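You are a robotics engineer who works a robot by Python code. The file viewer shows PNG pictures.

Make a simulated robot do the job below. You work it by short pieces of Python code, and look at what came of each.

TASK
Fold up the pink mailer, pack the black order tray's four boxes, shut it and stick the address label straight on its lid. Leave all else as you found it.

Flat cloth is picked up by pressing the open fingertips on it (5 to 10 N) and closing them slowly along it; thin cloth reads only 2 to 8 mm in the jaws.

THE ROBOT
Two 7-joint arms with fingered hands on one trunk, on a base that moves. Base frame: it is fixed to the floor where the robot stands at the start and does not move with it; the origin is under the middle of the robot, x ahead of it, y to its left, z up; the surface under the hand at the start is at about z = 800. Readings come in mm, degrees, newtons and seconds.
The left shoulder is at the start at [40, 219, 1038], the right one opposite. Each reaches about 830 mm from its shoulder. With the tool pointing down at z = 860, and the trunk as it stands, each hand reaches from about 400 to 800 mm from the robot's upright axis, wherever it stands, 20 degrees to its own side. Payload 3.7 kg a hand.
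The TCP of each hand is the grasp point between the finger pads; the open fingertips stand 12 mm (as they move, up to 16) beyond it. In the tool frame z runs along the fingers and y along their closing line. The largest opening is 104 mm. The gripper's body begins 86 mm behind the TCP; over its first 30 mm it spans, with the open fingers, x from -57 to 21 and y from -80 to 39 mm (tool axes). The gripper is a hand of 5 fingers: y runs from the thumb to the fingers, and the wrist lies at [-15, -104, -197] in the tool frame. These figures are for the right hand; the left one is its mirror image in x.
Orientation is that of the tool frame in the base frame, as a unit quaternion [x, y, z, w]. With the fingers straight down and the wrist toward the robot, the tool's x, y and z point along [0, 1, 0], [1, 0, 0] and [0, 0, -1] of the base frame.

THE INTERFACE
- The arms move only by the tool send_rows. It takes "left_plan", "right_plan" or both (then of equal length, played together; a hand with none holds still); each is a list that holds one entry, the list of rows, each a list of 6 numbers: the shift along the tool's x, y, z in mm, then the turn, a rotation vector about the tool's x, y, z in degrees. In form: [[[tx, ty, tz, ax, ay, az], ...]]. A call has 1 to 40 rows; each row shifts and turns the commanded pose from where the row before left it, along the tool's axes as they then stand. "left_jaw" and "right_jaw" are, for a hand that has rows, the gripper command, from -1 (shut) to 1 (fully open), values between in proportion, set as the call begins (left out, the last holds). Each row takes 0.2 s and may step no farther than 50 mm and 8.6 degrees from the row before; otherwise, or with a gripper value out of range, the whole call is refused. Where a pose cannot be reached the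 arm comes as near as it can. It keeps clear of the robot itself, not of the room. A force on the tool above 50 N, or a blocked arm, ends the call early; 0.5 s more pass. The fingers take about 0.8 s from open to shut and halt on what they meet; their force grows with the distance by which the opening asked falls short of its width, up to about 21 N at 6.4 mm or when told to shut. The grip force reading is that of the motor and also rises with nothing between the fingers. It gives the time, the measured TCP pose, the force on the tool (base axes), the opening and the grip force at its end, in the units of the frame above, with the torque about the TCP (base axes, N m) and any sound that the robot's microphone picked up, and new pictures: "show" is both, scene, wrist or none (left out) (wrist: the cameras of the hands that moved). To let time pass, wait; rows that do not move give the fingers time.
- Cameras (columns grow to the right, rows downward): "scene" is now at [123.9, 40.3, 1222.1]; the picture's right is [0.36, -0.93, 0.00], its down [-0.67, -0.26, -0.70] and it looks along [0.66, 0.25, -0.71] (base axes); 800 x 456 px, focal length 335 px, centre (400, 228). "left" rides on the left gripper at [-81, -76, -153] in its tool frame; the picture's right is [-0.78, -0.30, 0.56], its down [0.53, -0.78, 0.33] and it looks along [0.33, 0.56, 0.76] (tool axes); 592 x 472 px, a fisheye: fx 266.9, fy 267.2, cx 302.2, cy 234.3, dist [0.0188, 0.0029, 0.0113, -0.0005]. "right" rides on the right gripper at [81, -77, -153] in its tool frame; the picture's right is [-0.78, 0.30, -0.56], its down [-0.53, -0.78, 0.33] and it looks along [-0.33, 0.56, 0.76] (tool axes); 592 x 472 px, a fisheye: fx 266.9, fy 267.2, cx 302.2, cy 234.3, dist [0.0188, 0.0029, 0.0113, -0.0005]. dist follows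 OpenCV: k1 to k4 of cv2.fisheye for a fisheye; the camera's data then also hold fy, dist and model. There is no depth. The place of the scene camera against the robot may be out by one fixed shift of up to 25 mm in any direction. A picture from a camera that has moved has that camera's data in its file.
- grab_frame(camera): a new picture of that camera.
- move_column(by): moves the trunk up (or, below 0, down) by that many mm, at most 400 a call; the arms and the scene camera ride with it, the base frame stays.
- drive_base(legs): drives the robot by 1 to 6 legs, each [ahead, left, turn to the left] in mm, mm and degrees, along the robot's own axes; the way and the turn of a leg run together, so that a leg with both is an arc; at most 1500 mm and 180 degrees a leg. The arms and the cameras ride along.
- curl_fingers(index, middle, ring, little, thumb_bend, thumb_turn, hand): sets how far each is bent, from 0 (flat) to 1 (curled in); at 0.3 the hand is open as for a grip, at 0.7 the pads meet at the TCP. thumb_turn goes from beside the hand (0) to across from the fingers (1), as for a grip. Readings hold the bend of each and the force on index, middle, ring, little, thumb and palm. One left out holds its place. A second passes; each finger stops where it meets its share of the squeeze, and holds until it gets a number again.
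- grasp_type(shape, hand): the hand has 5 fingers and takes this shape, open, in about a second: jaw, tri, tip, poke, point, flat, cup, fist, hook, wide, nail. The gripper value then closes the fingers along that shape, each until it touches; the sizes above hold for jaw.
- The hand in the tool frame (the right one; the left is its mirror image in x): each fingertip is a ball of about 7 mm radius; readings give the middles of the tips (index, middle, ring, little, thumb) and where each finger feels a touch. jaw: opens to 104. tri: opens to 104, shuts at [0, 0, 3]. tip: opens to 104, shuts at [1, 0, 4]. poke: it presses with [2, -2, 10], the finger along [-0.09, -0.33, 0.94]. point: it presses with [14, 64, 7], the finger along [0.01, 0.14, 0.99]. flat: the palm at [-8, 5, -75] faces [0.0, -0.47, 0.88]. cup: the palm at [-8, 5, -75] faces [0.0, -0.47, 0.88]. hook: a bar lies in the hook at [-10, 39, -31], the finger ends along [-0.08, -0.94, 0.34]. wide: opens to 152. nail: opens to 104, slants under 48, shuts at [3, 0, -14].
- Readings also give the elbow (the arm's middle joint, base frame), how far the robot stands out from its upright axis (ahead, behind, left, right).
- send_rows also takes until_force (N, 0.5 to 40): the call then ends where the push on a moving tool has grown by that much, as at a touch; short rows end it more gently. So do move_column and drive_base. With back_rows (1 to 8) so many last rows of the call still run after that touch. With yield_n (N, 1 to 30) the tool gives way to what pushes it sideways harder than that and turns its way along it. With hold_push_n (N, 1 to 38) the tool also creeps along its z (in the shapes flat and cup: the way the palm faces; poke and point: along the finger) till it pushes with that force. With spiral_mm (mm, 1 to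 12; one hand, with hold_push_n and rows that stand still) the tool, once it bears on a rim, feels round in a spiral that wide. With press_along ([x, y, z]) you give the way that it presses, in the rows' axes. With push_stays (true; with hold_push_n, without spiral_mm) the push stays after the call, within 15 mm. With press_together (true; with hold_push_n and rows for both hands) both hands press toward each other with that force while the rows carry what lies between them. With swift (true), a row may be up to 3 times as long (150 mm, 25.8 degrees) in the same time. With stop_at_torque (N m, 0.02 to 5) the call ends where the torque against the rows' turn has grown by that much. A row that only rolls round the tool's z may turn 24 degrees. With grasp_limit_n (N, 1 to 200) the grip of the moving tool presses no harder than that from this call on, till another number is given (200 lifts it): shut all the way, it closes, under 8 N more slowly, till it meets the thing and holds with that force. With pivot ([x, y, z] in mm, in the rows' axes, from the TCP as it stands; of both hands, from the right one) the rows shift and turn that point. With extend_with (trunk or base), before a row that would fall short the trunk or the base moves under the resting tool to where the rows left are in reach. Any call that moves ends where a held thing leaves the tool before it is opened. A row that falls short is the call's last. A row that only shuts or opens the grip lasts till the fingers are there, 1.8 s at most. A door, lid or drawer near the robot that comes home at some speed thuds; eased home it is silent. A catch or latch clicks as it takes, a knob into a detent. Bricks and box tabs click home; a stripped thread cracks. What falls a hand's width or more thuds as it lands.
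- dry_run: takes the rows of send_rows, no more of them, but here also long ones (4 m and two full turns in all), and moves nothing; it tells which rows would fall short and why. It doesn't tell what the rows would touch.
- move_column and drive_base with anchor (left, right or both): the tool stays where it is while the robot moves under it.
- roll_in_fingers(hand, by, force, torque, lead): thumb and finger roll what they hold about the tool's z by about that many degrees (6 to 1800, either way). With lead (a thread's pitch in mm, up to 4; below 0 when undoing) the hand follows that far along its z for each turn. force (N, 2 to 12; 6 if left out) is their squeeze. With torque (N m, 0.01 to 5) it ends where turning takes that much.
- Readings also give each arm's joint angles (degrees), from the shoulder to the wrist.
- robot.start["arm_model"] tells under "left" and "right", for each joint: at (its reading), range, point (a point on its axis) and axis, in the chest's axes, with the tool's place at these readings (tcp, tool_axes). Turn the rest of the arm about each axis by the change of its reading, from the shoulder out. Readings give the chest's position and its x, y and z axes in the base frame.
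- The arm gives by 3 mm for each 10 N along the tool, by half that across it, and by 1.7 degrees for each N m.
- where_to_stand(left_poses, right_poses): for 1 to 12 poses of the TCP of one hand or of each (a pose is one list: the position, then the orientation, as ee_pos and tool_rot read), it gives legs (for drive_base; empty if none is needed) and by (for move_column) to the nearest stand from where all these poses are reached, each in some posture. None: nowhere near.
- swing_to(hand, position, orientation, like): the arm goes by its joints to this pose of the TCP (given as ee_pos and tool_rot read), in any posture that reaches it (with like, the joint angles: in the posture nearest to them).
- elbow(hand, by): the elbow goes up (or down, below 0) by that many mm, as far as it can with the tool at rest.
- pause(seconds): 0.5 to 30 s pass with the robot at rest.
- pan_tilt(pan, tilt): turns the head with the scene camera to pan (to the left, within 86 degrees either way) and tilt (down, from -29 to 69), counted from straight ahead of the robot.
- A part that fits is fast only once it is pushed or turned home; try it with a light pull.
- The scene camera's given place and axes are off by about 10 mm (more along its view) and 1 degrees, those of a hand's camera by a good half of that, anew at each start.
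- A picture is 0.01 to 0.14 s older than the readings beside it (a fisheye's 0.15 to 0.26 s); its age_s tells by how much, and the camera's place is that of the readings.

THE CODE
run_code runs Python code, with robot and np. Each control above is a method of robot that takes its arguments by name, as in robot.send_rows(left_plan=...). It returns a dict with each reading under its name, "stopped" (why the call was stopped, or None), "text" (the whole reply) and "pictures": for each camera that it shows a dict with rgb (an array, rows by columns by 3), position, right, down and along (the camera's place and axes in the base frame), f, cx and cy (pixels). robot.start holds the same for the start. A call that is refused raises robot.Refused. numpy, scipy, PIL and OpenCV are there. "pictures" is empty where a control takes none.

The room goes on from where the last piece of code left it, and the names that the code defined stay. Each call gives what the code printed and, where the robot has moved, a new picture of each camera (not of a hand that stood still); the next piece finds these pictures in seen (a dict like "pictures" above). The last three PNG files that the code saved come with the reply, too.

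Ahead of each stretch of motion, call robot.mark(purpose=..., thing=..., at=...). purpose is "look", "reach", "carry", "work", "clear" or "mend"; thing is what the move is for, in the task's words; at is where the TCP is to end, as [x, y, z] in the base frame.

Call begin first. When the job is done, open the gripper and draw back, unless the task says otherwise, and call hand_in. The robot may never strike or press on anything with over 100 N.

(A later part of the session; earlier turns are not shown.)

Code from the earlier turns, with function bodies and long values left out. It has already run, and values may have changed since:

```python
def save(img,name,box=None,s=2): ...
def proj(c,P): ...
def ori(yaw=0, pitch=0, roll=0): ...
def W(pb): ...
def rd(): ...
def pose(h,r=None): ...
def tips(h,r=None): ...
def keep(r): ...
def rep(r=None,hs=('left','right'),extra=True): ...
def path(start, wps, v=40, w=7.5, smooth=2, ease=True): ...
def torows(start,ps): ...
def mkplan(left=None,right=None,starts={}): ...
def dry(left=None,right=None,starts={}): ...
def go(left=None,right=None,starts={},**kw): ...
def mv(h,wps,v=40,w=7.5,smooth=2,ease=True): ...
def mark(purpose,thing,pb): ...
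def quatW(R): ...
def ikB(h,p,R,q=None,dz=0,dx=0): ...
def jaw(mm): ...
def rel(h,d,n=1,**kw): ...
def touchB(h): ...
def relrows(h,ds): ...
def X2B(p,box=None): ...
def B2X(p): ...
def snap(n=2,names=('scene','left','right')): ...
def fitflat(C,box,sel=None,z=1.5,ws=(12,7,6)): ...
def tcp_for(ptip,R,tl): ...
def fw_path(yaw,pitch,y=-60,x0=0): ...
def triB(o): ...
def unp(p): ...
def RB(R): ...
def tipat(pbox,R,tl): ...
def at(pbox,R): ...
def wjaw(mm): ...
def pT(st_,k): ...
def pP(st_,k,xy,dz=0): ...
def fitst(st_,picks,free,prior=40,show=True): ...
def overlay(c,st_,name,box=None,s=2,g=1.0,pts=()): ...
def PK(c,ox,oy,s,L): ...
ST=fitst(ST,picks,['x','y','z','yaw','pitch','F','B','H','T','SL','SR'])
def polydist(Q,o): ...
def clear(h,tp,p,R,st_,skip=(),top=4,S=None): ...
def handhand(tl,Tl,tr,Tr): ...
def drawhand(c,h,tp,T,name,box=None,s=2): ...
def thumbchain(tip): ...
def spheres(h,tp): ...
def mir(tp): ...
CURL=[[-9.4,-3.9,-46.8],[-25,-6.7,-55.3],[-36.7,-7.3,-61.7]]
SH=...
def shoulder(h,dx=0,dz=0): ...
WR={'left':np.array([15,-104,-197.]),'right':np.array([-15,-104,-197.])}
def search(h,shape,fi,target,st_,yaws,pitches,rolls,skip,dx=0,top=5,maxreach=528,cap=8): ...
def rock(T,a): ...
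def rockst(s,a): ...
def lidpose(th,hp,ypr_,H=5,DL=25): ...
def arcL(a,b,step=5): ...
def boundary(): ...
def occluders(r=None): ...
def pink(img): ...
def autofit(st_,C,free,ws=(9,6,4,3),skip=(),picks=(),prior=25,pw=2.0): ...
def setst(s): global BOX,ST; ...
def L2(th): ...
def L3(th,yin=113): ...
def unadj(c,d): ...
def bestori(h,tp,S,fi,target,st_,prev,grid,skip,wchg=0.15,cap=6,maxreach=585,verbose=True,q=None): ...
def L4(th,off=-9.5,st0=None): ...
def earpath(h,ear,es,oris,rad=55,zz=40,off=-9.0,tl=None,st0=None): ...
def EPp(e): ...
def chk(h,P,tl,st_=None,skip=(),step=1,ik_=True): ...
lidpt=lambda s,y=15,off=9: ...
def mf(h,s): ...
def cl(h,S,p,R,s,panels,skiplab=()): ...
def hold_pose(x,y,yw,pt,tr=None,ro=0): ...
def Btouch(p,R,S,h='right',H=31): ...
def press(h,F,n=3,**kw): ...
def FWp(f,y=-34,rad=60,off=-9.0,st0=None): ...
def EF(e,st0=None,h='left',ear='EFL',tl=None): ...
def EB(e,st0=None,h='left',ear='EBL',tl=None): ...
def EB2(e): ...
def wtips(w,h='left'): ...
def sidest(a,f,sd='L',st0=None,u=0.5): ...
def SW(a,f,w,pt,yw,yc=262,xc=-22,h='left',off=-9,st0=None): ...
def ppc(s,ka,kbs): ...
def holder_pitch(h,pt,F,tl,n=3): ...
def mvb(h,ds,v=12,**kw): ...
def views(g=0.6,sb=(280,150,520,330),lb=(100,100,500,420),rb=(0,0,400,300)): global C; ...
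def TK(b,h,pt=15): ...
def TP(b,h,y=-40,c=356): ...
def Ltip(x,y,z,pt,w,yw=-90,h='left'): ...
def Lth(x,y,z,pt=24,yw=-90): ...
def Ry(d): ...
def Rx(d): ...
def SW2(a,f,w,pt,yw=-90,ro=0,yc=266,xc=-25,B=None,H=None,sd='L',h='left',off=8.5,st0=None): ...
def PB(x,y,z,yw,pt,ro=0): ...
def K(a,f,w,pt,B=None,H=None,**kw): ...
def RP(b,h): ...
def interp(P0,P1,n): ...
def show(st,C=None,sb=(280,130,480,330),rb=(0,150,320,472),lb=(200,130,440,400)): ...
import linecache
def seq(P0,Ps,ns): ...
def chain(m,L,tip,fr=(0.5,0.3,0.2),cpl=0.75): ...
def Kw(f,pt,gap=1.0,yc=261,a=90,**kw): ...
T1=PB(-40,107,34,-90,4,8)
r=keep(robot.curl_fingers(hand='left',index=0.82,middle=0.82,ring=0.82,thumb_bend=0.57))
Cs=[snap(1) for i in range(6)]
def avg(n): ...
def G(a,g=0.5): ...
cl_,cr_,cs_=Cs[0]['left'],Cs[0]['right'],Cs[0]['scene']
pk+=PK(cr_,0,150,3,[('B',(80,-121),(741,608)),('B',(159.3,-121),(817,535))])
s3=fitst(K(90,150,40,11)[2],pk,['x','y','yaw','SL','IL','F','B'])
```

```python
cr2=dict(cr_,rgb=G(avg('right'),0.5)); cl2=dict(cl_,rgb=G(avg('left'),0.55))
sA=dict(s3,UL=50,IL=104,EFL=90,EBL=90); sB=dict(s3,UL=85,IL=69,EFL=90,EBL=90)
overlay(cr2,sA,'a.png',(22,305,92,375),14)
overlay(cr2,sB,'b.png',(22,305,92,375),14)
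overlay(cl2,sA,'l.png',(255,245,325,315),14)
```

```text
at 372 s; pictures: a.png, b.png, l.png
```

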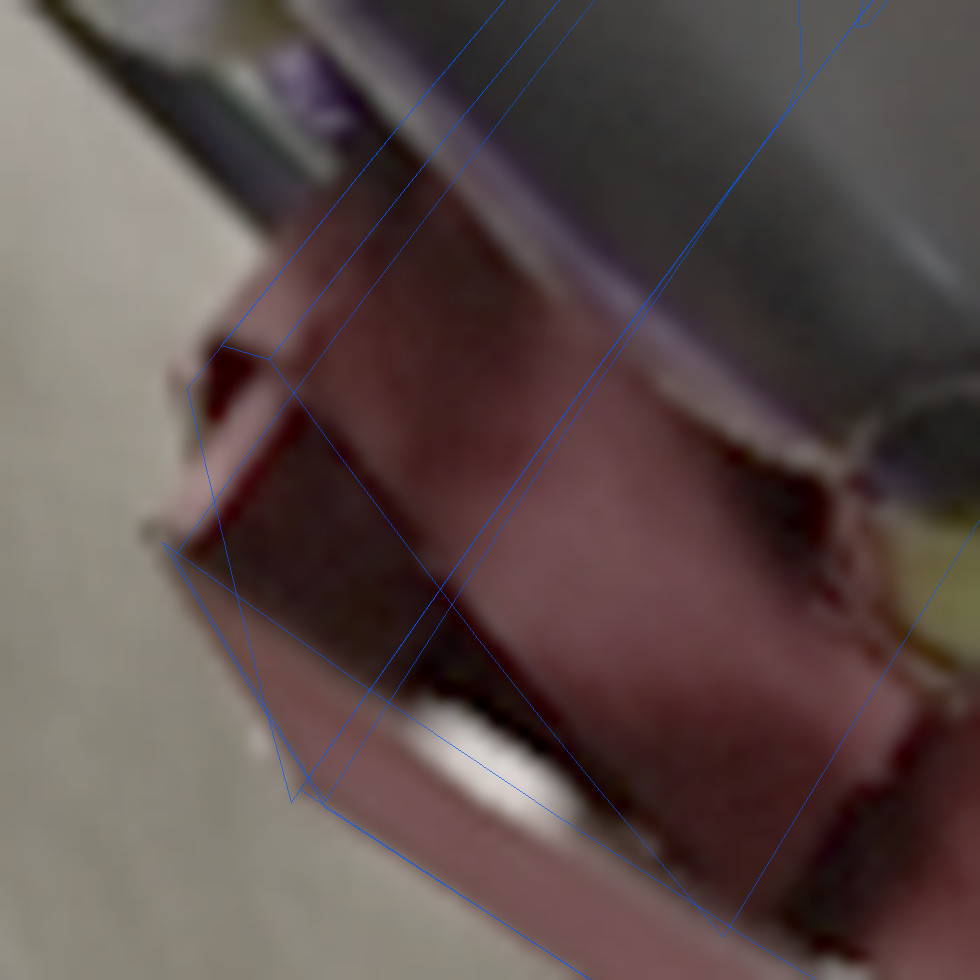

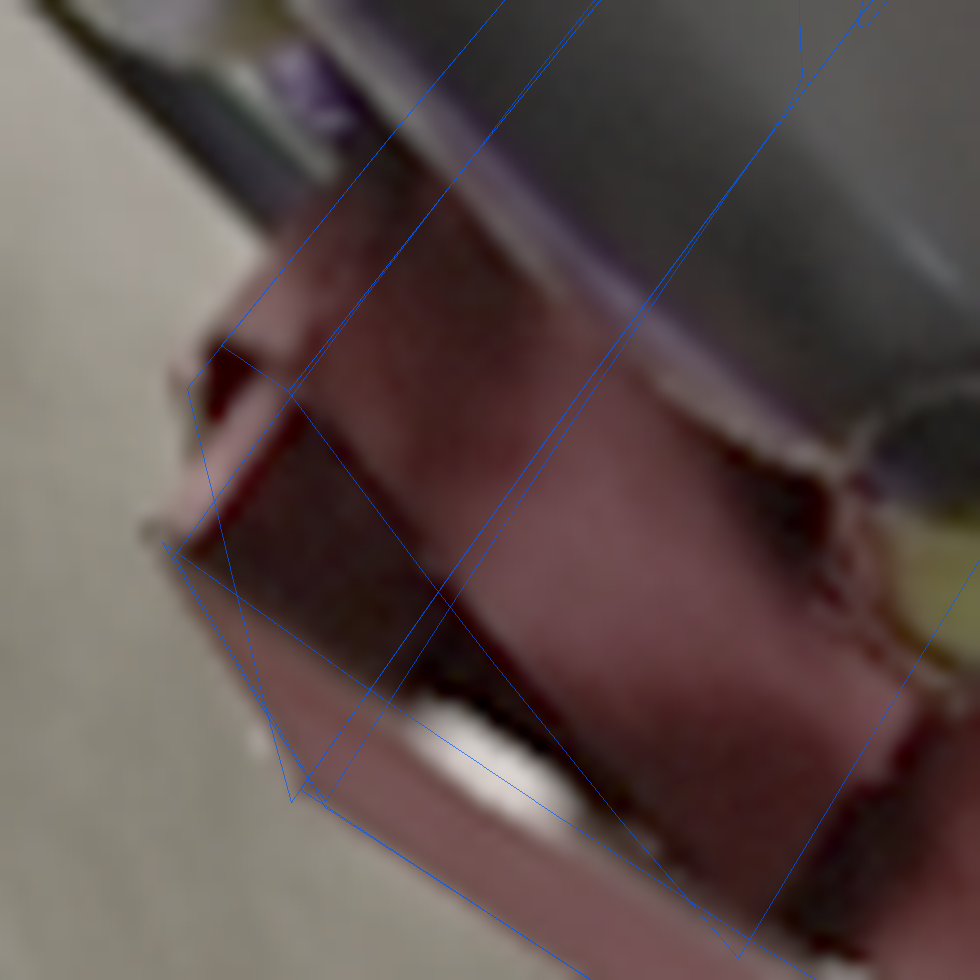

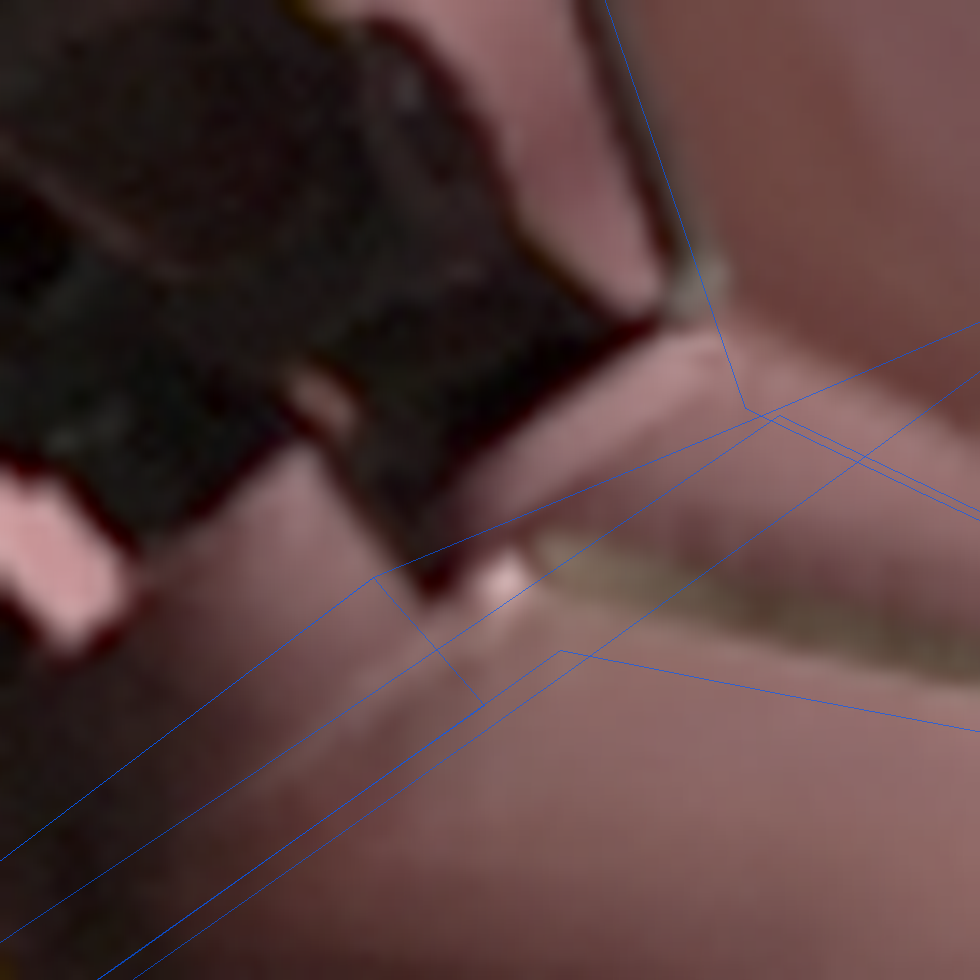

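```python
setst(dict(sA))
tlL=np.array(rd()['left_fingertips']); tlL2=tlL.copy(); tlL2[3]=[42,20,-12]
TLp=pose('left')
Sx=dict(ST,B=84,H=33)
shut=np.array([[6,7,4],[-11,7,4],[-27,8,0],[-42,10,-12],[0,-8,3.]])
SHR={'shut':(shut,0),'shutm':(shut,1),'point':(np.array(SH['point'],float),0),'idx':(np.array(SH['idx'],float),0)}
def search2(tp,fi,tgt,st_,yaws,pts,ros,skip,h='right',other=None,top=5,ikn=30):
    S=spheres(h,tp); sh=shoulder(h); out=[]
    if other is not None:
        a,la=spheres('left' if h=='right' else 'right',other[0]); A=a[:,:3]@other[1][1].T+other[1][0]
    for y in yaws:
      for pt in pts:
        for ro in ros:
            R=RB(ori(y,pt,ro)); p=tgt-R@tp[fi]; d=np.linalg.norm(p+R@WR[h]-sh)
            if d>585 or d<225: continue
            hh=99
            if other is not None:
                Bq=S[0][:,:3]@R.T+p
                hh=(np.linalg.norm(A[:,None]-Bq,axis=2)-a[:,3,None]-S[0][:,3]).min()
                if hh<-3: continue
            c=clear(h,tp,p,R,st_,skip,2,S); out.append((round(min(c[0][0],hh,12),1),-abs(ro)-abs(pt)*0.5,y,pt,ro,round(d),round(hh,1),c))
    out.sort(reverse=True); n=0
    for o in out[:ikn]:
        R=RB(ori(*o[2:5])); q,t=ikB(h,tgt-R@tp[fi],R)
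        if t.startswith('e   0'):
            print('  ',o[0],o[2:],t[:60]); n+=1
            if n>=top: break
for nm,(tp,fi) in SHR.items():
    for x in (25,40):
        print(nm,x)
        search2(tp,fi,X2B([x,121,96]),Sx,range(30,121,15),range(15,91,15),range(-60,61,20),[(k,['i3','m3','r3','t3']) for k in('UL','IL','SL','EBL','EFL')],other=(tlL2,TLp),top=3)
```

```text
shut 25
   -11.8 (75, 60, 0, 527, np.float64(4.2), [(-11.8, 'H', 'palm'), (0.2, 'F', 'cam')]) e   0 a  0 mar  44 q[ 49.  21. -59.  69. -27.  46.  79.] elb
   -11.9 (75, 75, 0, 555, np.float64(0.4), [(-11.9, 'F', 'cam'), (-11.2, 'base', 'wrist')]) e   0 a  0 mar  33 q[ 39.  10. -39.  57. -32.  62.  71.] elb
   -12.3 (75, 15, 20, 559, np.float64(15.4), [(-12.3, 'H', 't1'), (-9.2, 'DL', 'm1')]) e   0 a  0 mar  35 q[  89.   12. -104.   55.  -27.   54.  12
shut 40
   -10.3 (30, 30, 60, 459, np.float64(-2.9), [(-10.3, 'H', 'palm'), (6.8, 'IL', 'm2')]) e   0 a  0 mar  54 q[ 62.  31. -84.  90.  35.  -4.  93.] elb
   -12.2 (75, 75, -20, 578, np.float64(2.7), [(-12.2, 'H', 'palm'), (-7.3, 'F', 'cam')]) e   0 a  0 mar  30 q[ 46.   7. -41.  45. -33.  73.  52.] elb
   -12.5 (75, 60, 60, 543, np.float64(10.6), [(-12.5, 'H', 'palm'), (-12.4, 'B', 'palm')]) e   0 a  0 mar  45 q[ 65.  22. -93.  62.  18.  40. 111.] elb
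shutm 25
   -13.5 (75, 45, 60, 552, np.float64(-2.0), [(-13.5, 'H', 'palm'), (-11.2, 'DR', 'wrist')]) e   0 a  0 mar  43 q[  75.   20. -102.   59.   10.   50.  12
   -15.8 (90, 60, 0, 566, np.float64(-2.2), [(-15.8, 'H', 'palm'), (-5.8, 'DR', 'wrist')]) e   0 a  0 mar  39 q[ 59.  16. -71.  52. -16.  66.  75.] elb
   -16.1 (90, 60, 60, 570, np.float64(-1.4), [(-16.1, 'H', 'palm'), (-4.8, 'DR', 'wrist')]) e   0 a  0 mar  40 q[ 69.  17. -97.  50.  11.  60. 122.] elb
shutm 40
   -10.7 (90, 75, 60, 550, np.float64(4.6), [(-10.7, 'H', 'palm'), (-7.1, 'B', 'palm')]) e   0 a  0 mar  44 q[ 61.  21. -88.  60.  18.  47. 111.] elb
   -11.2 (75, 75, 0, 554, np.float64(-2.2), [(-11.2, 'base', 'wrist'), (-10.4, 'F', 'cam')]) e   0 a  0 mar  32 q[ 38.   9. -39.  57. -32.  61.  71.] elb
   -11.6 (75, 60, 0, 525, np.float64(1.7), [(-11.6, 'H', 'palm'), (0.8, 'F', 'cam')]) e   0 a  0 mar  44 q[ 49.  21. -59.  69. -28.  45.  79.] elb
point 25
   -1.8 (75, 45, 40, 536, np.float64(-1.8), [(3.6, 'H', 'palm'), (8.5, 'B', 'palm')]) e   0 a  0 mar  50 q[ 68.  27. -95.  65.   0.  47. 106.] elb
   -2.2 (60, 30, 20, 471, np.float64(-1.3), [(-2.2, 'H', 'palm'), (16.6, 'IL', 'i2')]) e   0 a  0 mar  35 q[  85.   33. -112.   87.    1.   19.   9
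   -6.6 (75, 45, 20, 530, np.float64(5.4), [(-6.6, 'H', 'palm'), (15.3, 'IL', 'i2')]) e   0 a  0 mar  51 q[ 66.  28. -89.  67.  -8.  43.  92.] elb
point 40
   -1.8 (60, 45, -20, 464, np.float64(-1.8), [(-0.9, 'F', 'wrist'), (1.8, 'EFR', 'wrist')]) e   0 a  0 mar  55 q[ 52.  34. -71.  89. -46.  14.  84.] elb
   -2.8 (75, 45, -60, 499, np.float64(-1.4), [(-2.8, 'H', 'l2'), (-2.1, 'F', 'cam')]) e   0 a  0 mar  47 q[ 44.  24. -48.  78. -58.  41.  44.] elb
   -4.5 (60, 45, 0, 475, np.float64(7.3), [(-4.5, 'F', 'wrist'), (-2.7, 'EFR', 'wrist')]) e   0 a  0 mar  57 q[ 56.  34. -77.  86. -27.  16.  87.] elb
idx 25
   4.4 (75, 30, 20, 525, np.float64(8.5), [(4.4, 'DR', 'wrist'), (6.2, 'H', 'palm')]) e   0 a  0 mar  47 q[  75.   29. -100.   69.  -17.   45.  10
   2.3 (75, 30, 40, 542, np.float64(5.8), [(2.3, 'DR', 'wrist'), (10.2, 'H', 'wrist')]) e   0 a  0 mar  46 q[  74.   26. -101.   63.  -12.   55.  11
   1.8 (60, 15, 20, 472, np.float64(1.8), [(9.2, 'T', 'wrist'), (9.3, 'H', 'wrist')]) e   0 a  0 mar  24 q[  96.   29. -123.   87.  -14.   25.  12
idx 40
   8.3 (60, 30, 20, 477, np.float64(8.3), [(12.4, 'IL', 'i2'), (13.1, 'UL', 'i2')]) e   0 a  0 mar  38 q[  79.   34. -109.   85.   -2.   20.   9
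   4.1 (60, 30, 0, 459, np.float64(4.1), [(11.0, 'H', 'palm'), (12.1, 'IL', 'i2')]) e   0 a  0 mar  38 q[  81.   35. -109.   90.   -5.    8.   8
   2.7 (75, 45, 40, 537, np.float64(2.7), [(10.7, 'IL', 'i2'), (11.7, 'UL', 'i2')]) e   0 a  0 mar  50 q[ 64.  27. -94.  65.  -1.  47. 104.] elb
at 372 s; pictures: none, as the robot has not moved
```

```python
mark('mend','left inner wall of the pink mailer',pose('left')[0])
r=keep(robot.curl_fingers(hand='left',index=0.55,middle=0.56,ring=0.57))
rep(hs=('left','right'))
print([np.round(B2X(t)) for t in tips('left')], rd()['left_bend'])
Cs=[snap(1) for i in range(3)]
save(G(avg('left'),0.55),'l.png',(250,240,380,350),8)
save(G(avg('right'),0.5),'r.png',(20,220,150,385),6)
```

```text
t 373.0 stopped: None {'left_mean force': [0.75, -2.12, 3.17], 'left_touch': [[-8.7, 16.9, 9.4], [13.6, 17.4, 10.9], None, None, None], 'right_mean force': [-0.09, 1.51, 1.01], 'right_touch': [[6.9, 0.1, 5.5], [-10.8, -1.3, 3.5], [-26.6, -2.5, 1.0], None, [0.3, -3.1, 2.8]]}
 L p[-201.    58.6   35.4] ypr[-82.2   3.8   7.8] F[ 0.7 -2.9  0.4] w40.8 ff[0.9, 0.8, 0.0, 0.1, 0.1, 0.0] q[55, 38, -61, 105, 77, -62, -30]
    idx [-206.5   34.1   29.5] mid [-184.2   37.5   31. ] thumb [-202.8   89.7   29.6]
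 R p[-155.9  -80.9  253.6] ypr[ 9.5 27.3  0.1] F[0.1 1.  0.4] w0.3 ff[8.8, 1.2, 2.0, 0.0, 11.6, 0.0] q[116, 42, -105, 129, 41, -71, 91]
    idx [-150.7  -74.5  251.9] mid [-147.2  -90.9  253.6] thumb [-162.6  -81.7  246.6]
[array([-53.,  80.,  29.]), array([-30.,  81.,  31.]), array([-17.,  79.,  38.]), array([-5., 55., 59.]), array([-42., 135.,  30.])] [0.56, 0.55, 0.55, 0.38, 0.58, 1.0]
Traceback (most recent call last):
  File "code160", line 6, in <module>
    Cs=[snap(1) for i in range(3)]
        ~~~~^^^
  File "code22", line 7, in snap
    def snap(n=2,names=('scene','left','right')): return {c:cam(avg(c,n),c) for c in names}
                                                                ~~~^^^^^
TypeError: avg() takes 1 positional argument but 2 were given
at 373 s; pictures: scene, left
```

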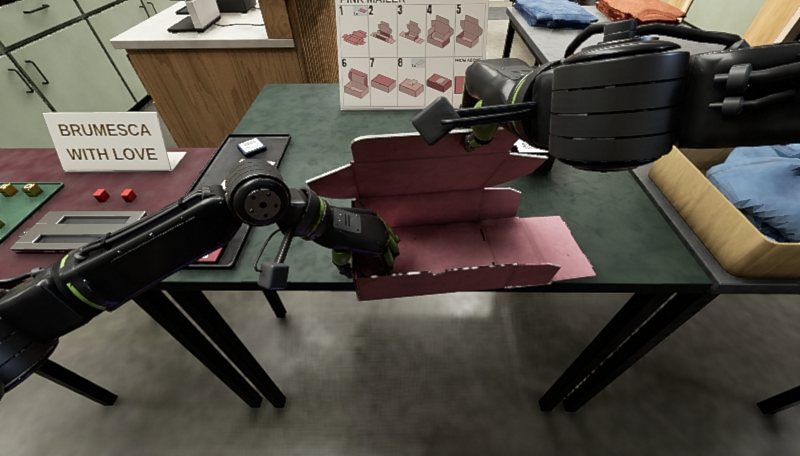

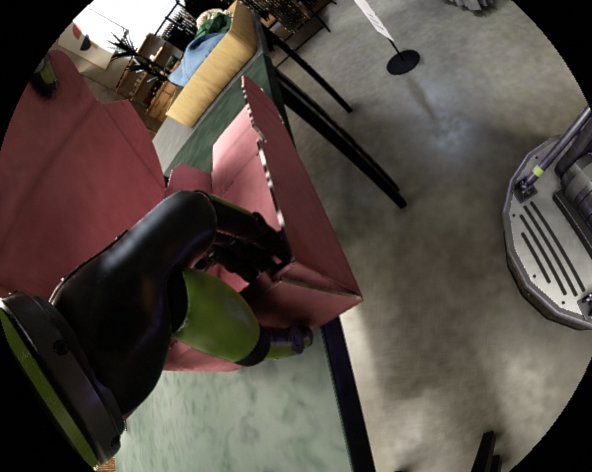

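```python
import re
def findsrc(name):
    out=[]
    for k in list(linecache.cache.keys()):
        if not k.startswith('code'): continue
        L=linecache.getlines(k)
        for i,l in enumerate(L):
            if l.startswith('def '+name+'('):
                j=i+1
                while j<len(L) and (L[j].startswith(' ') or L[j].strip()==''): j+=1
                out.append((int(k[4:]),''.join(L[i:j])))
    return sorted(out)
for n in ['avg','G','K','show','seq','interp','Rx','Ry','PB','RP','search2','Kw']:
    print(n,[o[0] for o in findsrc(n)])
print(findsrc('avg')[0][1])
print(findsrc('G')[0][1])
print(findsrc('show')[0][1])
```

```text
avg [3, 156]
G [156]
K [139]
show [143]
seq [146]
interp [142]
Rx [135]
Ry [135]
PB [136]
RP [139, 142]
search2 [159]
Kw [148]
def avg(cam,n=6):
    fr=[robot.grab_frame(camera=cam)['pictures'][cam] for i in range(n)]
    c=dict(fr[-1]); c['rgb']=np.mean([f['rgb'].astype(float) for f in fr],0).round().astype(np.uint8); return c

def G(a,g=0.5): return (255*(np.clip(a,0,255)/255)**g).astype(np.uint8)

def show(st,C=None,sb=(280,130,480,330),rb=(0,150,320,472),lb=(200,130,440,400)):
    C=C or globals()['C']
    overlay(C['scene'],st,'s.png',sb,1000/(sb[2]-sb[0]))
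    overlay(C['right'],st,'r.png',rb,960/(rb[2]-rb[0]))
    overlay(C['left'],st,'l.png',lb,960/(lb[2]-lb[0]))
at 373 s; pictures: none, as the robot has not moved
```

```python
exec(findsrc('avg')[0][1])
C=snap(4)
save(G(C['left']['rgb'],0.55),'l.png',(240,230,370,340),8)
save(G(C['right']['rgb'],0.5),'r.png',(20,220,150,385),6)
save(G(C['scene']['rgb'],0.5),'s.png',(330,185,410,310),8)
```

```text
at 373 s; pictures: l.png, r.png, s.png
```

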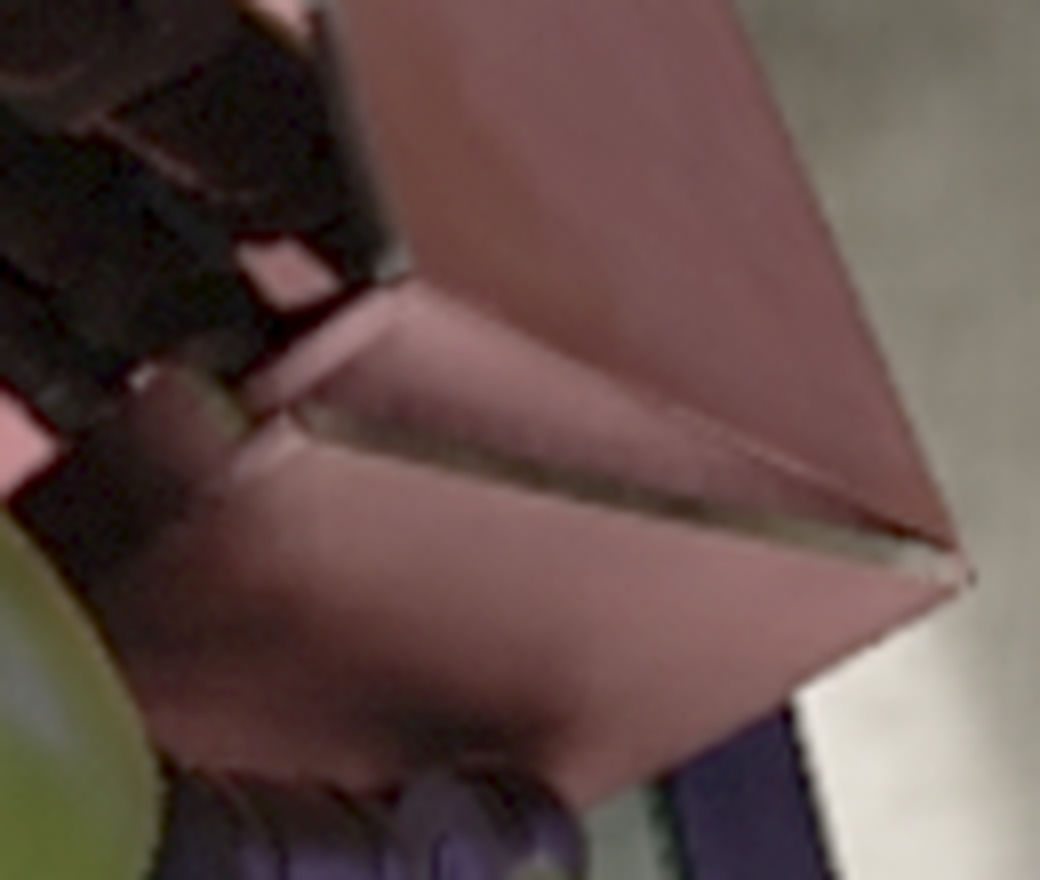

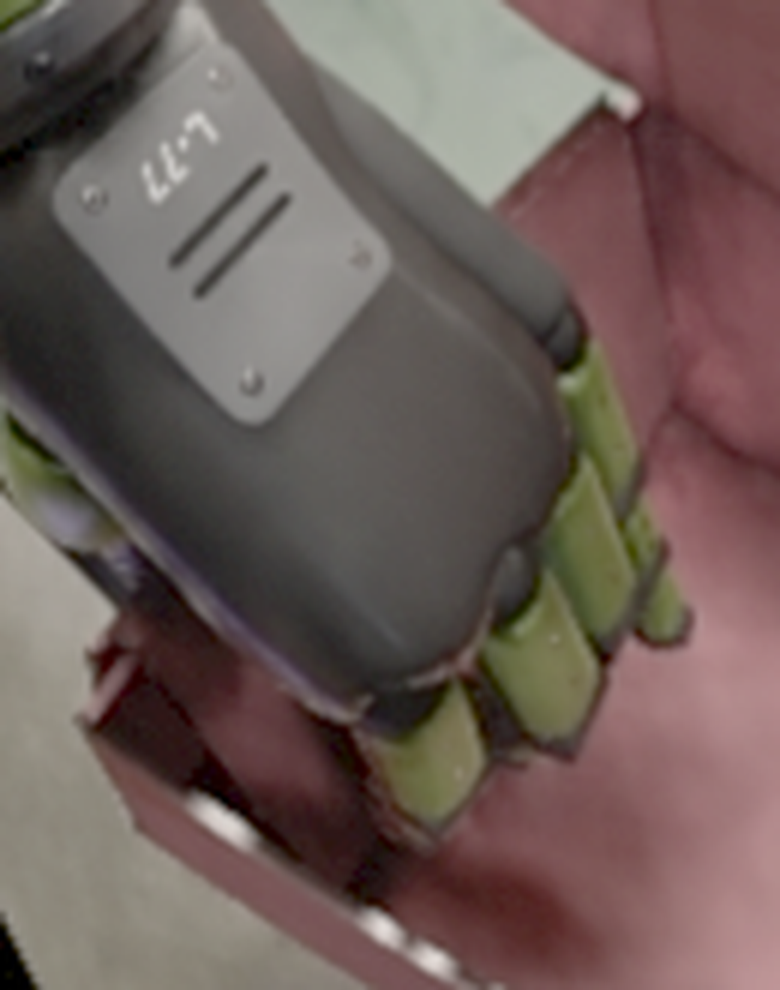

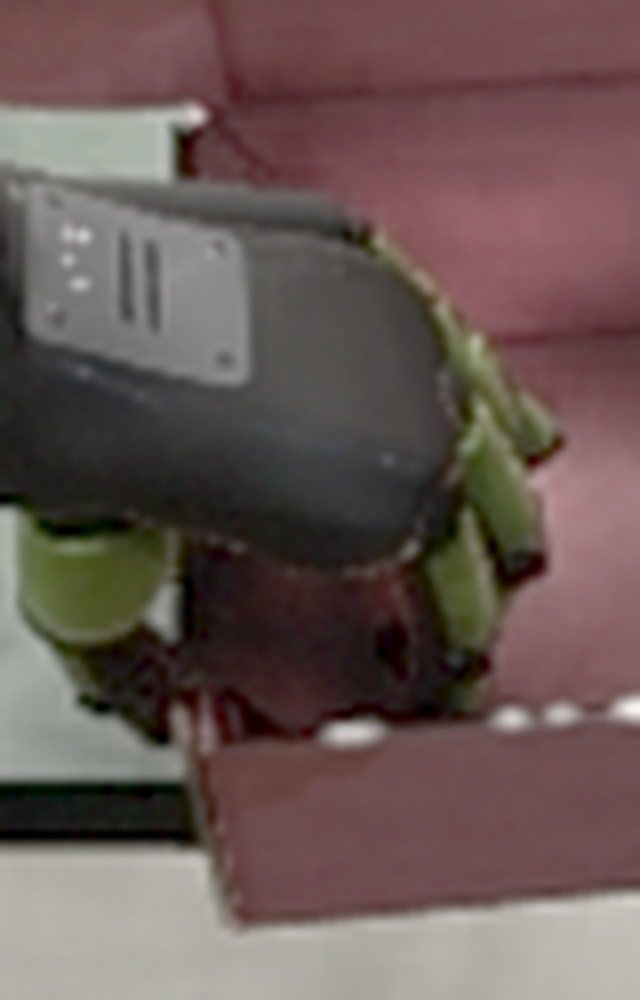

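```python
pk=PK(C['right'],20,220,6,[('IL',(-74.5,286.4),(352,905)),('IL',(74.5,286.4),(675,410)),('SL',(-81.3,203.3),(90,655)),('F',(-158.8,121),(84,722)),('SL',(81.3,203.3),(605,97)),('B',(159.3,121),(632,103))])
pk+=PK(C['scene'],330,185,8,[('F',(-80,121),(236,922)),('SL',(-81.3,203.3),(178,705)),('F',(-158.8,121),(205,750)),('SL',(81.3,203.3),(178,135))])
s3=autofit(dict(ST,UL=38,IL=111),C,['x','y','yaw','SL','IL','F','B','H'],picks=pk,skip=('EFL','EBL'))
setst(s3)
overlay(C['scene'],ST,'s.png',(290,120,610,320),3.5)
tlL=np.array(rd()['left_fingertips']); tlL2=tlL.copy(); tlL2[3]=[42,20,-12]
TLp=pose('left')
print([np.round(B2X(t)) for t in tips('left')])
Sx=dict(ST,B=83,H=33)
SH['pt2']=[[12.5,79,-9]]+CURL+[[5,5,-25]]
for nm in ('point','pt2','idx'):
    for x in (32,45):
        print(nm,x)
        search2(np.array(SH[nm],float),0,X2B([x,121,95]),Sx,range(45,91,8),range(15,61,8),range(-20,51,10),[(k,['i3','m3','r3','t3']) for k in('UL','IL','SL','EBL','EFL')],other=(tlL2,TLp),top=3)
```

```text
{'x': (-142.2, 0.5), 'y': (-38.7, 0.4), 'yaw': (6.8, 0.1), 'SL': (88.0, 0.6), 'IL': (110.4, 0.8), 'F': (81.9, 0.8), 'B': (85.4, 1.0), 'H': (36.8, 1.6)} [40, 62, 42] med 0.53
[array([-55.,  80.,  29.]), array([-33.,  81.,  31.]), array([-19.,  79.,  38.]), array([-7., 56., 59.]), array([-45., 135.,  30.])]
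point 32
   3.3 (61, 39, 0, 461, np.float64(3.3), [(3.3, 'H', 'palm'), (15.1, 'IL', 'i2')]) e   0 a  0 mar  54 q[ 70.  36. -93.  90. -15.  11.  85.] elb
   3.1 (77, 55, 30, 545, np.float64(3.1), [(3.6, 'H', 'palm'), (4.7, 'F', 'cam')]) e   0 a  0 mar  48 q[ 57.  25. -80.  62.  -5.  48.  93.] elb
   2.8 (61, 39, 10, 470, np.float64(6.1), [(2.8, 'H', 'palm'), (15.3, 'IL', 'i2')]) e   0 a  0 mar  52 q[ 70.  35. -95.  87.  -8.  15.  88.] elb
point 45
   4.0 (53, 39, 0, 444, np.float64(6.3), [(4.0, 'H', 'palm'), (12.7, 'F', 'wrist')]) e   0 a  0 mar  50 q[ 69.  36. -93.  94. -10.  -1.  82.] elb
   3.9 (53, 39, 10, 452, np.float64(6.8), [(3.9, 'H', 'palm'), (8.1, 'F', 'wrist')]) e   0 a  0 mar  52 q[ 68.  36. -93.  92.  -5.   3.  86.] elb
   2.9 (69, 55, 30, 526, np.float64(5.1), [(2.9, 'EFR', 'wrist'), (3.0, 'F', 'wrist')]) e   0 a  0 mar  50 q[ 51.  27. -73.  69.  -9.  37.  94.] elb
pt2 32
   7.3 (61, 31, 10, 465, np.float64(7.3), [(7.8, 'H', 'palm'), (14.5, 'IL', 'i2')]) e   0 a  0 mar  38 q[  82.   34. -109.   89.   -2.   14.   9
   6.5 (69, 39, 20, 508, np.float64(7.3), [(6.5, 'H', 'palm'), (14.1, 'IL', 'i2')]) e   0 a  0 mar  52 q[ 69.  32. -95.  75.  -8.  33.  95.] elb
   5.4 (77, 47, 30, 543, np.float64(5.4), [(9.2, 'H', 'palm'), (10.3, 'B', 'palm')]) e   0 a  0 mar  49 q[ 63.  26. -89.  62.  -5.  49.  97.] elb
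pt2 45
   5.1 (61, 39, -20, 463, np.float64(9.2), [(5.1, 'H', 'palm'), (7.9, 'F', 'wrist')]) e   0 a  0 mar  55 q[ 63.  36. -86.  89. -35.   8.  81.] elb
   4.8 (61, 39, 10, 482, np.float64(15.6), [(4.8, 'H', 'palm'), (5.6, 'F', 'wrist')]) e   0 a  0 mar  55 q[ 67.  34. -92.  84. -11.  17.  89.] elb
   4.7 (53, 31, 0, 436, np.float64(4.7), [(8.6, 'H', 'palm'), (13.6, 'IL', 'i2')]) e   0 a  0 mar  41 q[  80.   36. -106.   97.   11.   -4.   7
idx 32
   9.4 (77, 39, 20, 541, np.float64(14.7), [(9.4, 'H', 'palm'), (11.3, 'base', 't2')]) e   0 a  0 mar  50 q[ 67.  27. -93.  63. -12.  47.  95.] elb
   9.1 (69, 31, 10, 497, np.float64(12.1), [(9.1, 'H', 'palm'), (12.9, 'IL', 'i2')]) e   0 a  0 mar  44 q[  76.   32. -103.   79.  -14.   28.   9
   8.9 (69, 39, 10, 505, np.float64(10.1), [(8.9, 'base', 't2'), (9.3, 'EFR', 'wrist')]) e   0 a  0 mar  55 q[ 65.  32. -90.  76. -15.  30.  88.] elb
idx 45
   10.5 (61, 31, 10, 477, np.float64(15.2), [(10.5, 'H', 'palm'), (12.3, 'IL', 'i2')]) e   0 a  0 mar  41 q[  78.   34. -106.   85.   -6.   16.   9
   10.5 (69, 39, 20, 519, np.float64(15.9), [(10.5, 'H', 'palm'), (11.3, 'base', 't2')]) e   0 a  0 mar  53 q[ 66.  30. -93.  71.  -9.  35.  94.] elb
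   8.2 (61, 31, 0, 468, np.float64(14.5), [(8.2, 'H', 'palm'), (12.1, 'IL', 'i2')]) e   0 a  0 mar  41 q[  79.   34. -106.   88.   -8.   10.   8
at 373 s; pictures: s.png
```

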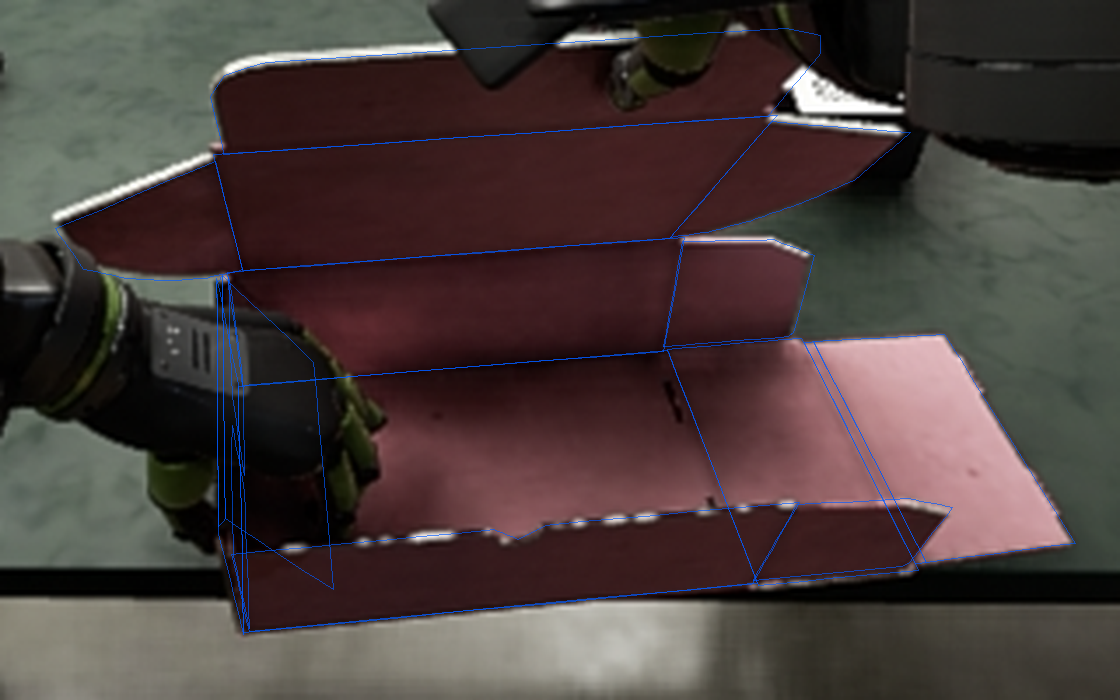

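```python
for n in ['press','go','chk','mf','rel','mvb','path']: print(findsrc(n)[-1][1])
two=np.array([[11,92,-19],[-11,102,-16],CURL[1],CURL[2],[5,5,-25]],float)
for x in (25,32):
    print(x)
    search2(two,0,X2B([x,127,95]),Sx,range(57,82,4),range(23,44,4),range(-5,21,5),[(k,['i3','m3']) for k in('UL','IL','SL','EBL','EFL')],other=(tlL2,TLp),top=4)
for o in [(65,31,5),(69,35,5),(69,35,10)]:
    R=RB(ori(*o)); p=X2B([30,127,95])-R@two[0]
    print(o,np.round(B2X(p)),np.round(B2X(p+R@two[1])),clear('right',two,p,R,Sx,top=5),handhand(tlL2,TLp,two,(p,R)),handhand(tlL,TLp,two,(p,R)))
```

```text
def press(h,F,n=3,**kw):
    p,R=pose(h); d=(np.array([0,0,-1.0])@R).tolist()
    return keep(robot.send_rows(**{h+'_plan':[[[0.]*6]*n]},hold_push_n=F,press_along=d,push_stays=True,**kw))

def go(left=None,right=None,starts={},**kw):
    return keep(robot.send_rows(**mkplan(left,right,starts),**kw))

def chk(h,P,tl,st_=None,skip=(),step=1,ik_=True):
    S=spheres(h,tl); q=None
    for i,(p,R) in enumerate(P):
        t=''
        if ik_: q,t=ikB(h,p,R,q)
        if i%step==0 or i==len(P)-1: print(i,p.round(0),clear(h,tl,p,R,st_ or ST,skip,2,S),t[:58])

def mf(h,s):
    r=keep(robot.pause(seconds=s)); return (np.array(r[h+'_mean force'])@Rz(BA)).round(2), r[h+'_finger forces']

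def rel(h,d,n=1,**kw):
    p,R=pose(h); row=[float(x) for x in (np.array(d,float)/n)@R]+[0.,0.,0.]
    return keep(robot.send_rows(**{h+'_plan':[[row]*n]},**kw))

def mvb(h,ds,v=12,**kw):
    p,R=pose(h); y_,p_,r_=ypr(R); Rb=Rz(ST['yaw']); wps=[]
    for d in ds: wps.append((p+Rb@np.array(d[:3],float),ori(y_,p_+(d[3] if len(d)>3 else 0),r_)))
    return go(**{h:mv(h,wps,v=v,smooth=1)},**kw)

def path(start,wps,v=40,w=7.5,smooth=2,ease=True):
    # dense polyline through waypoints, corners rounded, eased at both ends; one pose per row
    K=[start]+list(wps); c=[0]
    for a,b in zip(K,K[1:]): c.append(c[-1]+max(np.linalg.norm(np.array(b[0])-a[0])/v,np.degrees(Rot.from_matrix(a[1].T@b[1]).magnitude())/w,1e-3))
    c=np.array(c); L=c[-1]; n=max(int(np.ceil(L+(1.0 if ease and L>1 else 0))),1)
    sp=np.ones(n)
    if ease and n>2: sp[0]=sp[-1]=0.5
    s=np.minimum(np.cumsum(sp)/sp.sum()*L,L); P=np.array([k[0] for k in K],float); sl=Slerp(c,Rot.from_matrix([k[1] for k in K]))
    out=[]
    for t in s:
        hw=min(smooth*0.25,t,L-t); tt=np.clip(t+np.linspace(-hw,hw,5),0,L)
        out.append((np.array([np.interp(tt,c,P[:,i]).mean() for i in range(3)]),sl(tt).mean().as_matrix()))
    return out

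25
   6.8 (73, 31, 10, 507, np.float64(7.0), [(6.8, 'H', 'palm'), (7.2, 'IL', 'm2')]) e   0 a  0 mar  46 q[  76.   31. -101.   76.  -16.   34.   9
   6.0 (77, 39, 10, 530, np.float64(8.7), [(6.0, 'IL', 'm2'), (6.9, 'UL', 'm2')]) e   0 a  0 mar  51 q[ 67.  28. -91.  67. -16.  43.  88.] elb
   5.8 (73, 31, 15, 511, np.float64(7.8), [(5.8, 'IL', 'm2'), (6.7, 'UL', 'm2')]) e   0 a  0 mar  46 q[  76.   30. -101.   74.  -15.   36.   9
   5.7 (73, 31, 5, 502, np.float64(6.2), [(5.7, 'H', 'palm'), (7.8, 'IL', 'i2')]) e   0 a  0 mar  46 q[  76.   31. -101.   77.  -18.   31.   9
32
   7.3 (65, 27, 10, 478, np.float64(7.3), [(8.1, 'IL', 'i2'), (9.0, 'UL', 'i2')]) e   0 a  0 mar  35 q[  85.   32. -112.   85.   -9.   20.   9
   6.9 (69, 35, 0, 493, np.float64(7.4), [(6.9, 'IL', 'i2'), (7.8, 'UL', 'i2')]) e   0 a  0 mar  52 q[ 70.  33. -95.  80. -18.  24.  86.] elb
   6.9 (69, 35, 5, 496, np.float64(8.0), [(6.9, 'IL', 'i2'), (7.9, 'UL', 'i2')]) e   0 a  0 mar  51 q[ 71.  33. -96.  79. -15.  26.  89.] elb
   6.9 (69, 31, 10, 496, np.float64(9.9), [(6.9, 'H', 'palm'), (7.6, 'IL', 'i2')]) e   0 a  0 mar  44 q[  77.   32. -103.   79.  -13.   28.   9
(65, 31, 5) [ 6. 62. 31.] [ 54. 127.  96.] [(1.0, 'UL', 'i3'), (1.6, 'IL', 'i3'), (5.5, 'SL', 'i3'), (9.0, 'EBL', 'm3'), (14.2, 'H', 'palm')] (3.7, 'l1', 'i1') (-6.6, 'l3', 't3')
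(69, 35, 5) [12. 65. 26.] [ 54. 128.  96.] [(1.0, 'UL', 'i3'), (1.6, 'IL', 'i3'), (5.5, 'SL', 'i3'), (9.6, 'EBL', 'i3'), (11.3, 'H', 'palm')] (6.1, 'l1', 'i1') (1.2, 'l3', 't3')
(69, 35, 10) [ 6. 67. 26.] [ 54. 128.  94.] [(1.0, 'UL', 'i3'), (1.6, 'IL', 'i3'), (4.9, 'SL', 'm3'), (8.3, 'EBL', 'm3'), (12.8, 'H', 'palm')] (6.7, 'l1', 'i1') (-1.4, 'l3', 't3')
at 373 s; pictures: none, as the robot has not moved
```

```python
p,R=pose('right'); print(B2X(p))
def jt(w,h='right'):
    t=wtips(w,h); return t
Rf=RB(ori(69,31,8)); pf=X2B([33,126,95])-Rf@two[0]
print(B2X(pf))
wpsR=[(p-R[:,2]*52,R),(X2B([-85,-48,300]),RB(ori(25,27,2))),(X2B([-95,-45,215]),RB(ori(55,30,5))),(X2B([-72,-25,140]),RB(ori(66,31,8)))]
P=path((p,R),wpsR,v=30)
chk('right',P,jt(30),dict(ST,B=84,H=33))
print([handhand(tlL,TLp,jt(30),q)[0] for q in P])
print(clear('right',two,*wpsR[-1],Sx),handhand(tlL,TLp,two,wpsR[-1]))
```

```text
[-18.5 -40.2 253.6]
[10.1 60.8 30.4]
0 [-162.  -82.  266.] [(-3.2, 'T', 'i3'), (50.1, 'H', 'm3')] e   0 a  0 mar  15 q[102.  43. -86. 129.  41. -80.  81.] e
1 [-175.  -84.  291.] [(4.4, 'T', 'm3'), (77.6, 'H', 'm3')] e   0 a  0 mar  14 q[106.  44. -84. 130.  46. -81.  80.] e
2 [-188.  -87.  300.] [(17.5, 'T', 'm3'), (91.4, 'H', 'm3')] e   0 a  0 mar  12 q[105.  48. -81. 132.  50. -78.  75.] e
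3 [-202.  -91.  300.] [(26.1, 'T', 'm3'), (98.0, 'H', 'm3')] e   0 a  0 mar  10 q[101.  53. -75. 134.  54. -71.  67.] e
4 [-215.  -95.  300.] [(34.3, 'T', 'r3'), (105.4, 'H', 'r3')] e   0 a  0 mar  10 q[ 96.  58. -70. 134.  60. -64.  58.] e
5 [-222.  -96.  289.] [(34.2, 'T', 'r3'), (100.4, 'H', 'r3')] e   0 a  0 mar  10 q[ 90.  61. -66. 134.  65. -57.  48.] e
6 [-225.  -96.  269.] [(28.5, 'T', 'r2'), (87.1, 'H', 'r3')] e   0 a  0 mar  11 q[ 82.  64. -63. 133.  70. -48.  37.] e
7 [-227.  -95.  249.] [(27.7, 'T', 'l2'), (77.1, 'H', 'r3')] e   0 a  0 mar  14 q[ 75.  66. -61. 130.  79. -42.  22.] e
8 [-230.  -95.  228.] [(29.4, 'T', 'l1'), (68.9, 'H', 'l3')] e   0 a  0 mar  18 q[ 67.  65. -57. 126.  90. -39.   4.] e
9 [-228.  -92.  206.] [(30.8, 'T', 'palm'), (59.8, 'H', 'l3')] e   0 a  0 mar  22 q[ 56.  62. -49. 122.  98. -42. -11.] e
10 [-222.  -84.  180.] [(26.2, 'T', 'palm'), (48.4, 'H', 'l2')] e   0 a  0 mar  27 q[ 46.  54. -40. 117.  99. -48. -19.] e
11 [-214.  -76.  153.] [(28.0, 'T', 'palm'), (40.0, 'H', 'l1')] e   0 a  0 mar  32 q[ 40.  46. -33. 112.  99. -55. -27.] e
12 [-211.  -72.  140.] [(29.0, 'T', 'palm'), (34.7, 'H', 'palm')] e   0 a  0 mar  35 q[ 37.  42. -29. 109.  98. -60. -30.] e
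[157.8, 177.8, 188.1, 192.0, 195.9, 188.3, 171.2, 154.4, 138.7, 120.5, 97.9, 77.6, 69.2]
[(33.2, 'T', 'palm'), (38.4, 'H', 'palm'), (55.6, 'DR', 'palm'), (55.8, 'F', 't2')] (68.6, 'palm', 'm3')
at 373 s; pictures: none, as the robot has not moved
```

```python
wpsR=[(p-R[:,2]*56,R),(X2B([-85,-48,300]),RB(ori(28,27,2))),(X2B([-92,-45,215]),RB(ori(58,30,5))),(X2B([-62,-15,125]),RB(ori(68,31,8)))]
P=path((p,R),wpsR,v=32)
dry(right=P+path(wpsR[-1],[(pf+[0,0,12],Rf)],v=25))
mark('clear','lid tuck flap of the pink mailer',wpsR[0][0])
r=go(right=[(p,R)],right_jaw=jaw(26),grasp_limit_n=200)
mark('reach','top of the left side wall',wpsR[-1][0])
r=go(right=P)
r=keep(robot.curl_fingers(hand='right',index=0.04,middle=0.04,ring=1,little=1,thumb_bend=0.88,thumb_turn=1))
rep()
print(rd()['right_fingertips'],rd()['right_bend'])
C=snap(2)
overlay(C['scene'],Sx,'s.png',(250,100,610,330),3)
overlay(C['right'],Sx,'r.png',None,2)
```

```text
dry: every row is in reach
right fingertips at the last pose, as now bent (base frame): [[354.0, 328.0, 842.0], [369.0, 320.0, 841.0], [383.0, 312.0, 841.0], [397.0, 300.0, 850.0], [354.0, 315.0, 835.0]]
t 380.2 stopped: None {'left_mean force': [0.05, 0.19, 0.39], 'left_touch': [[-9.3, 17.2, 9.4], None, None, None, [0.5, -23.4, 5.0]], 'right_mean force': [0.21, -0.11, 0.07]}
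 L p[-201.1   58.6   35.6] ypr[-82.2   3.8   7.8] F[-0.   1.5  0.1] w38.2 ff[1.2, 0.1, 0.0, 0.0, 1.4, 0.0] q[55, 38, -61, 105, 77, -62, -29]
    idx [-205.6   35.4   28.8] mid [-186.1   38.1   31.2] thumb [-204.7   88.3   28.1]
 R p[-201.9  -61.4  127.2] ypr[74.6 30.8  7.9] F[-0.3  0.8  0.4] w44.8 ff[0.0, 0.0, 0.0, 0.0, 0.1, 0.0] q[79, 56, -90, 105, 140, -31, -57]
    idx [-187.4    1.8  180.4] mid [-164.1    6.4  179.7] thumb [-202.1  -49.   152. ]
[[10.1, 82.5, -11.7], [-11.1, 92.8, -8.2], [-21.9, -23.4, -36.3], [-33.3, -20.5, -39.6], [6.8, 22.6, -14.6]] [0.11, 0.1, 0.88, 0.87, 0.88, 1.0]
at 380 s; pictures: scene, right, s.png, r.png
```

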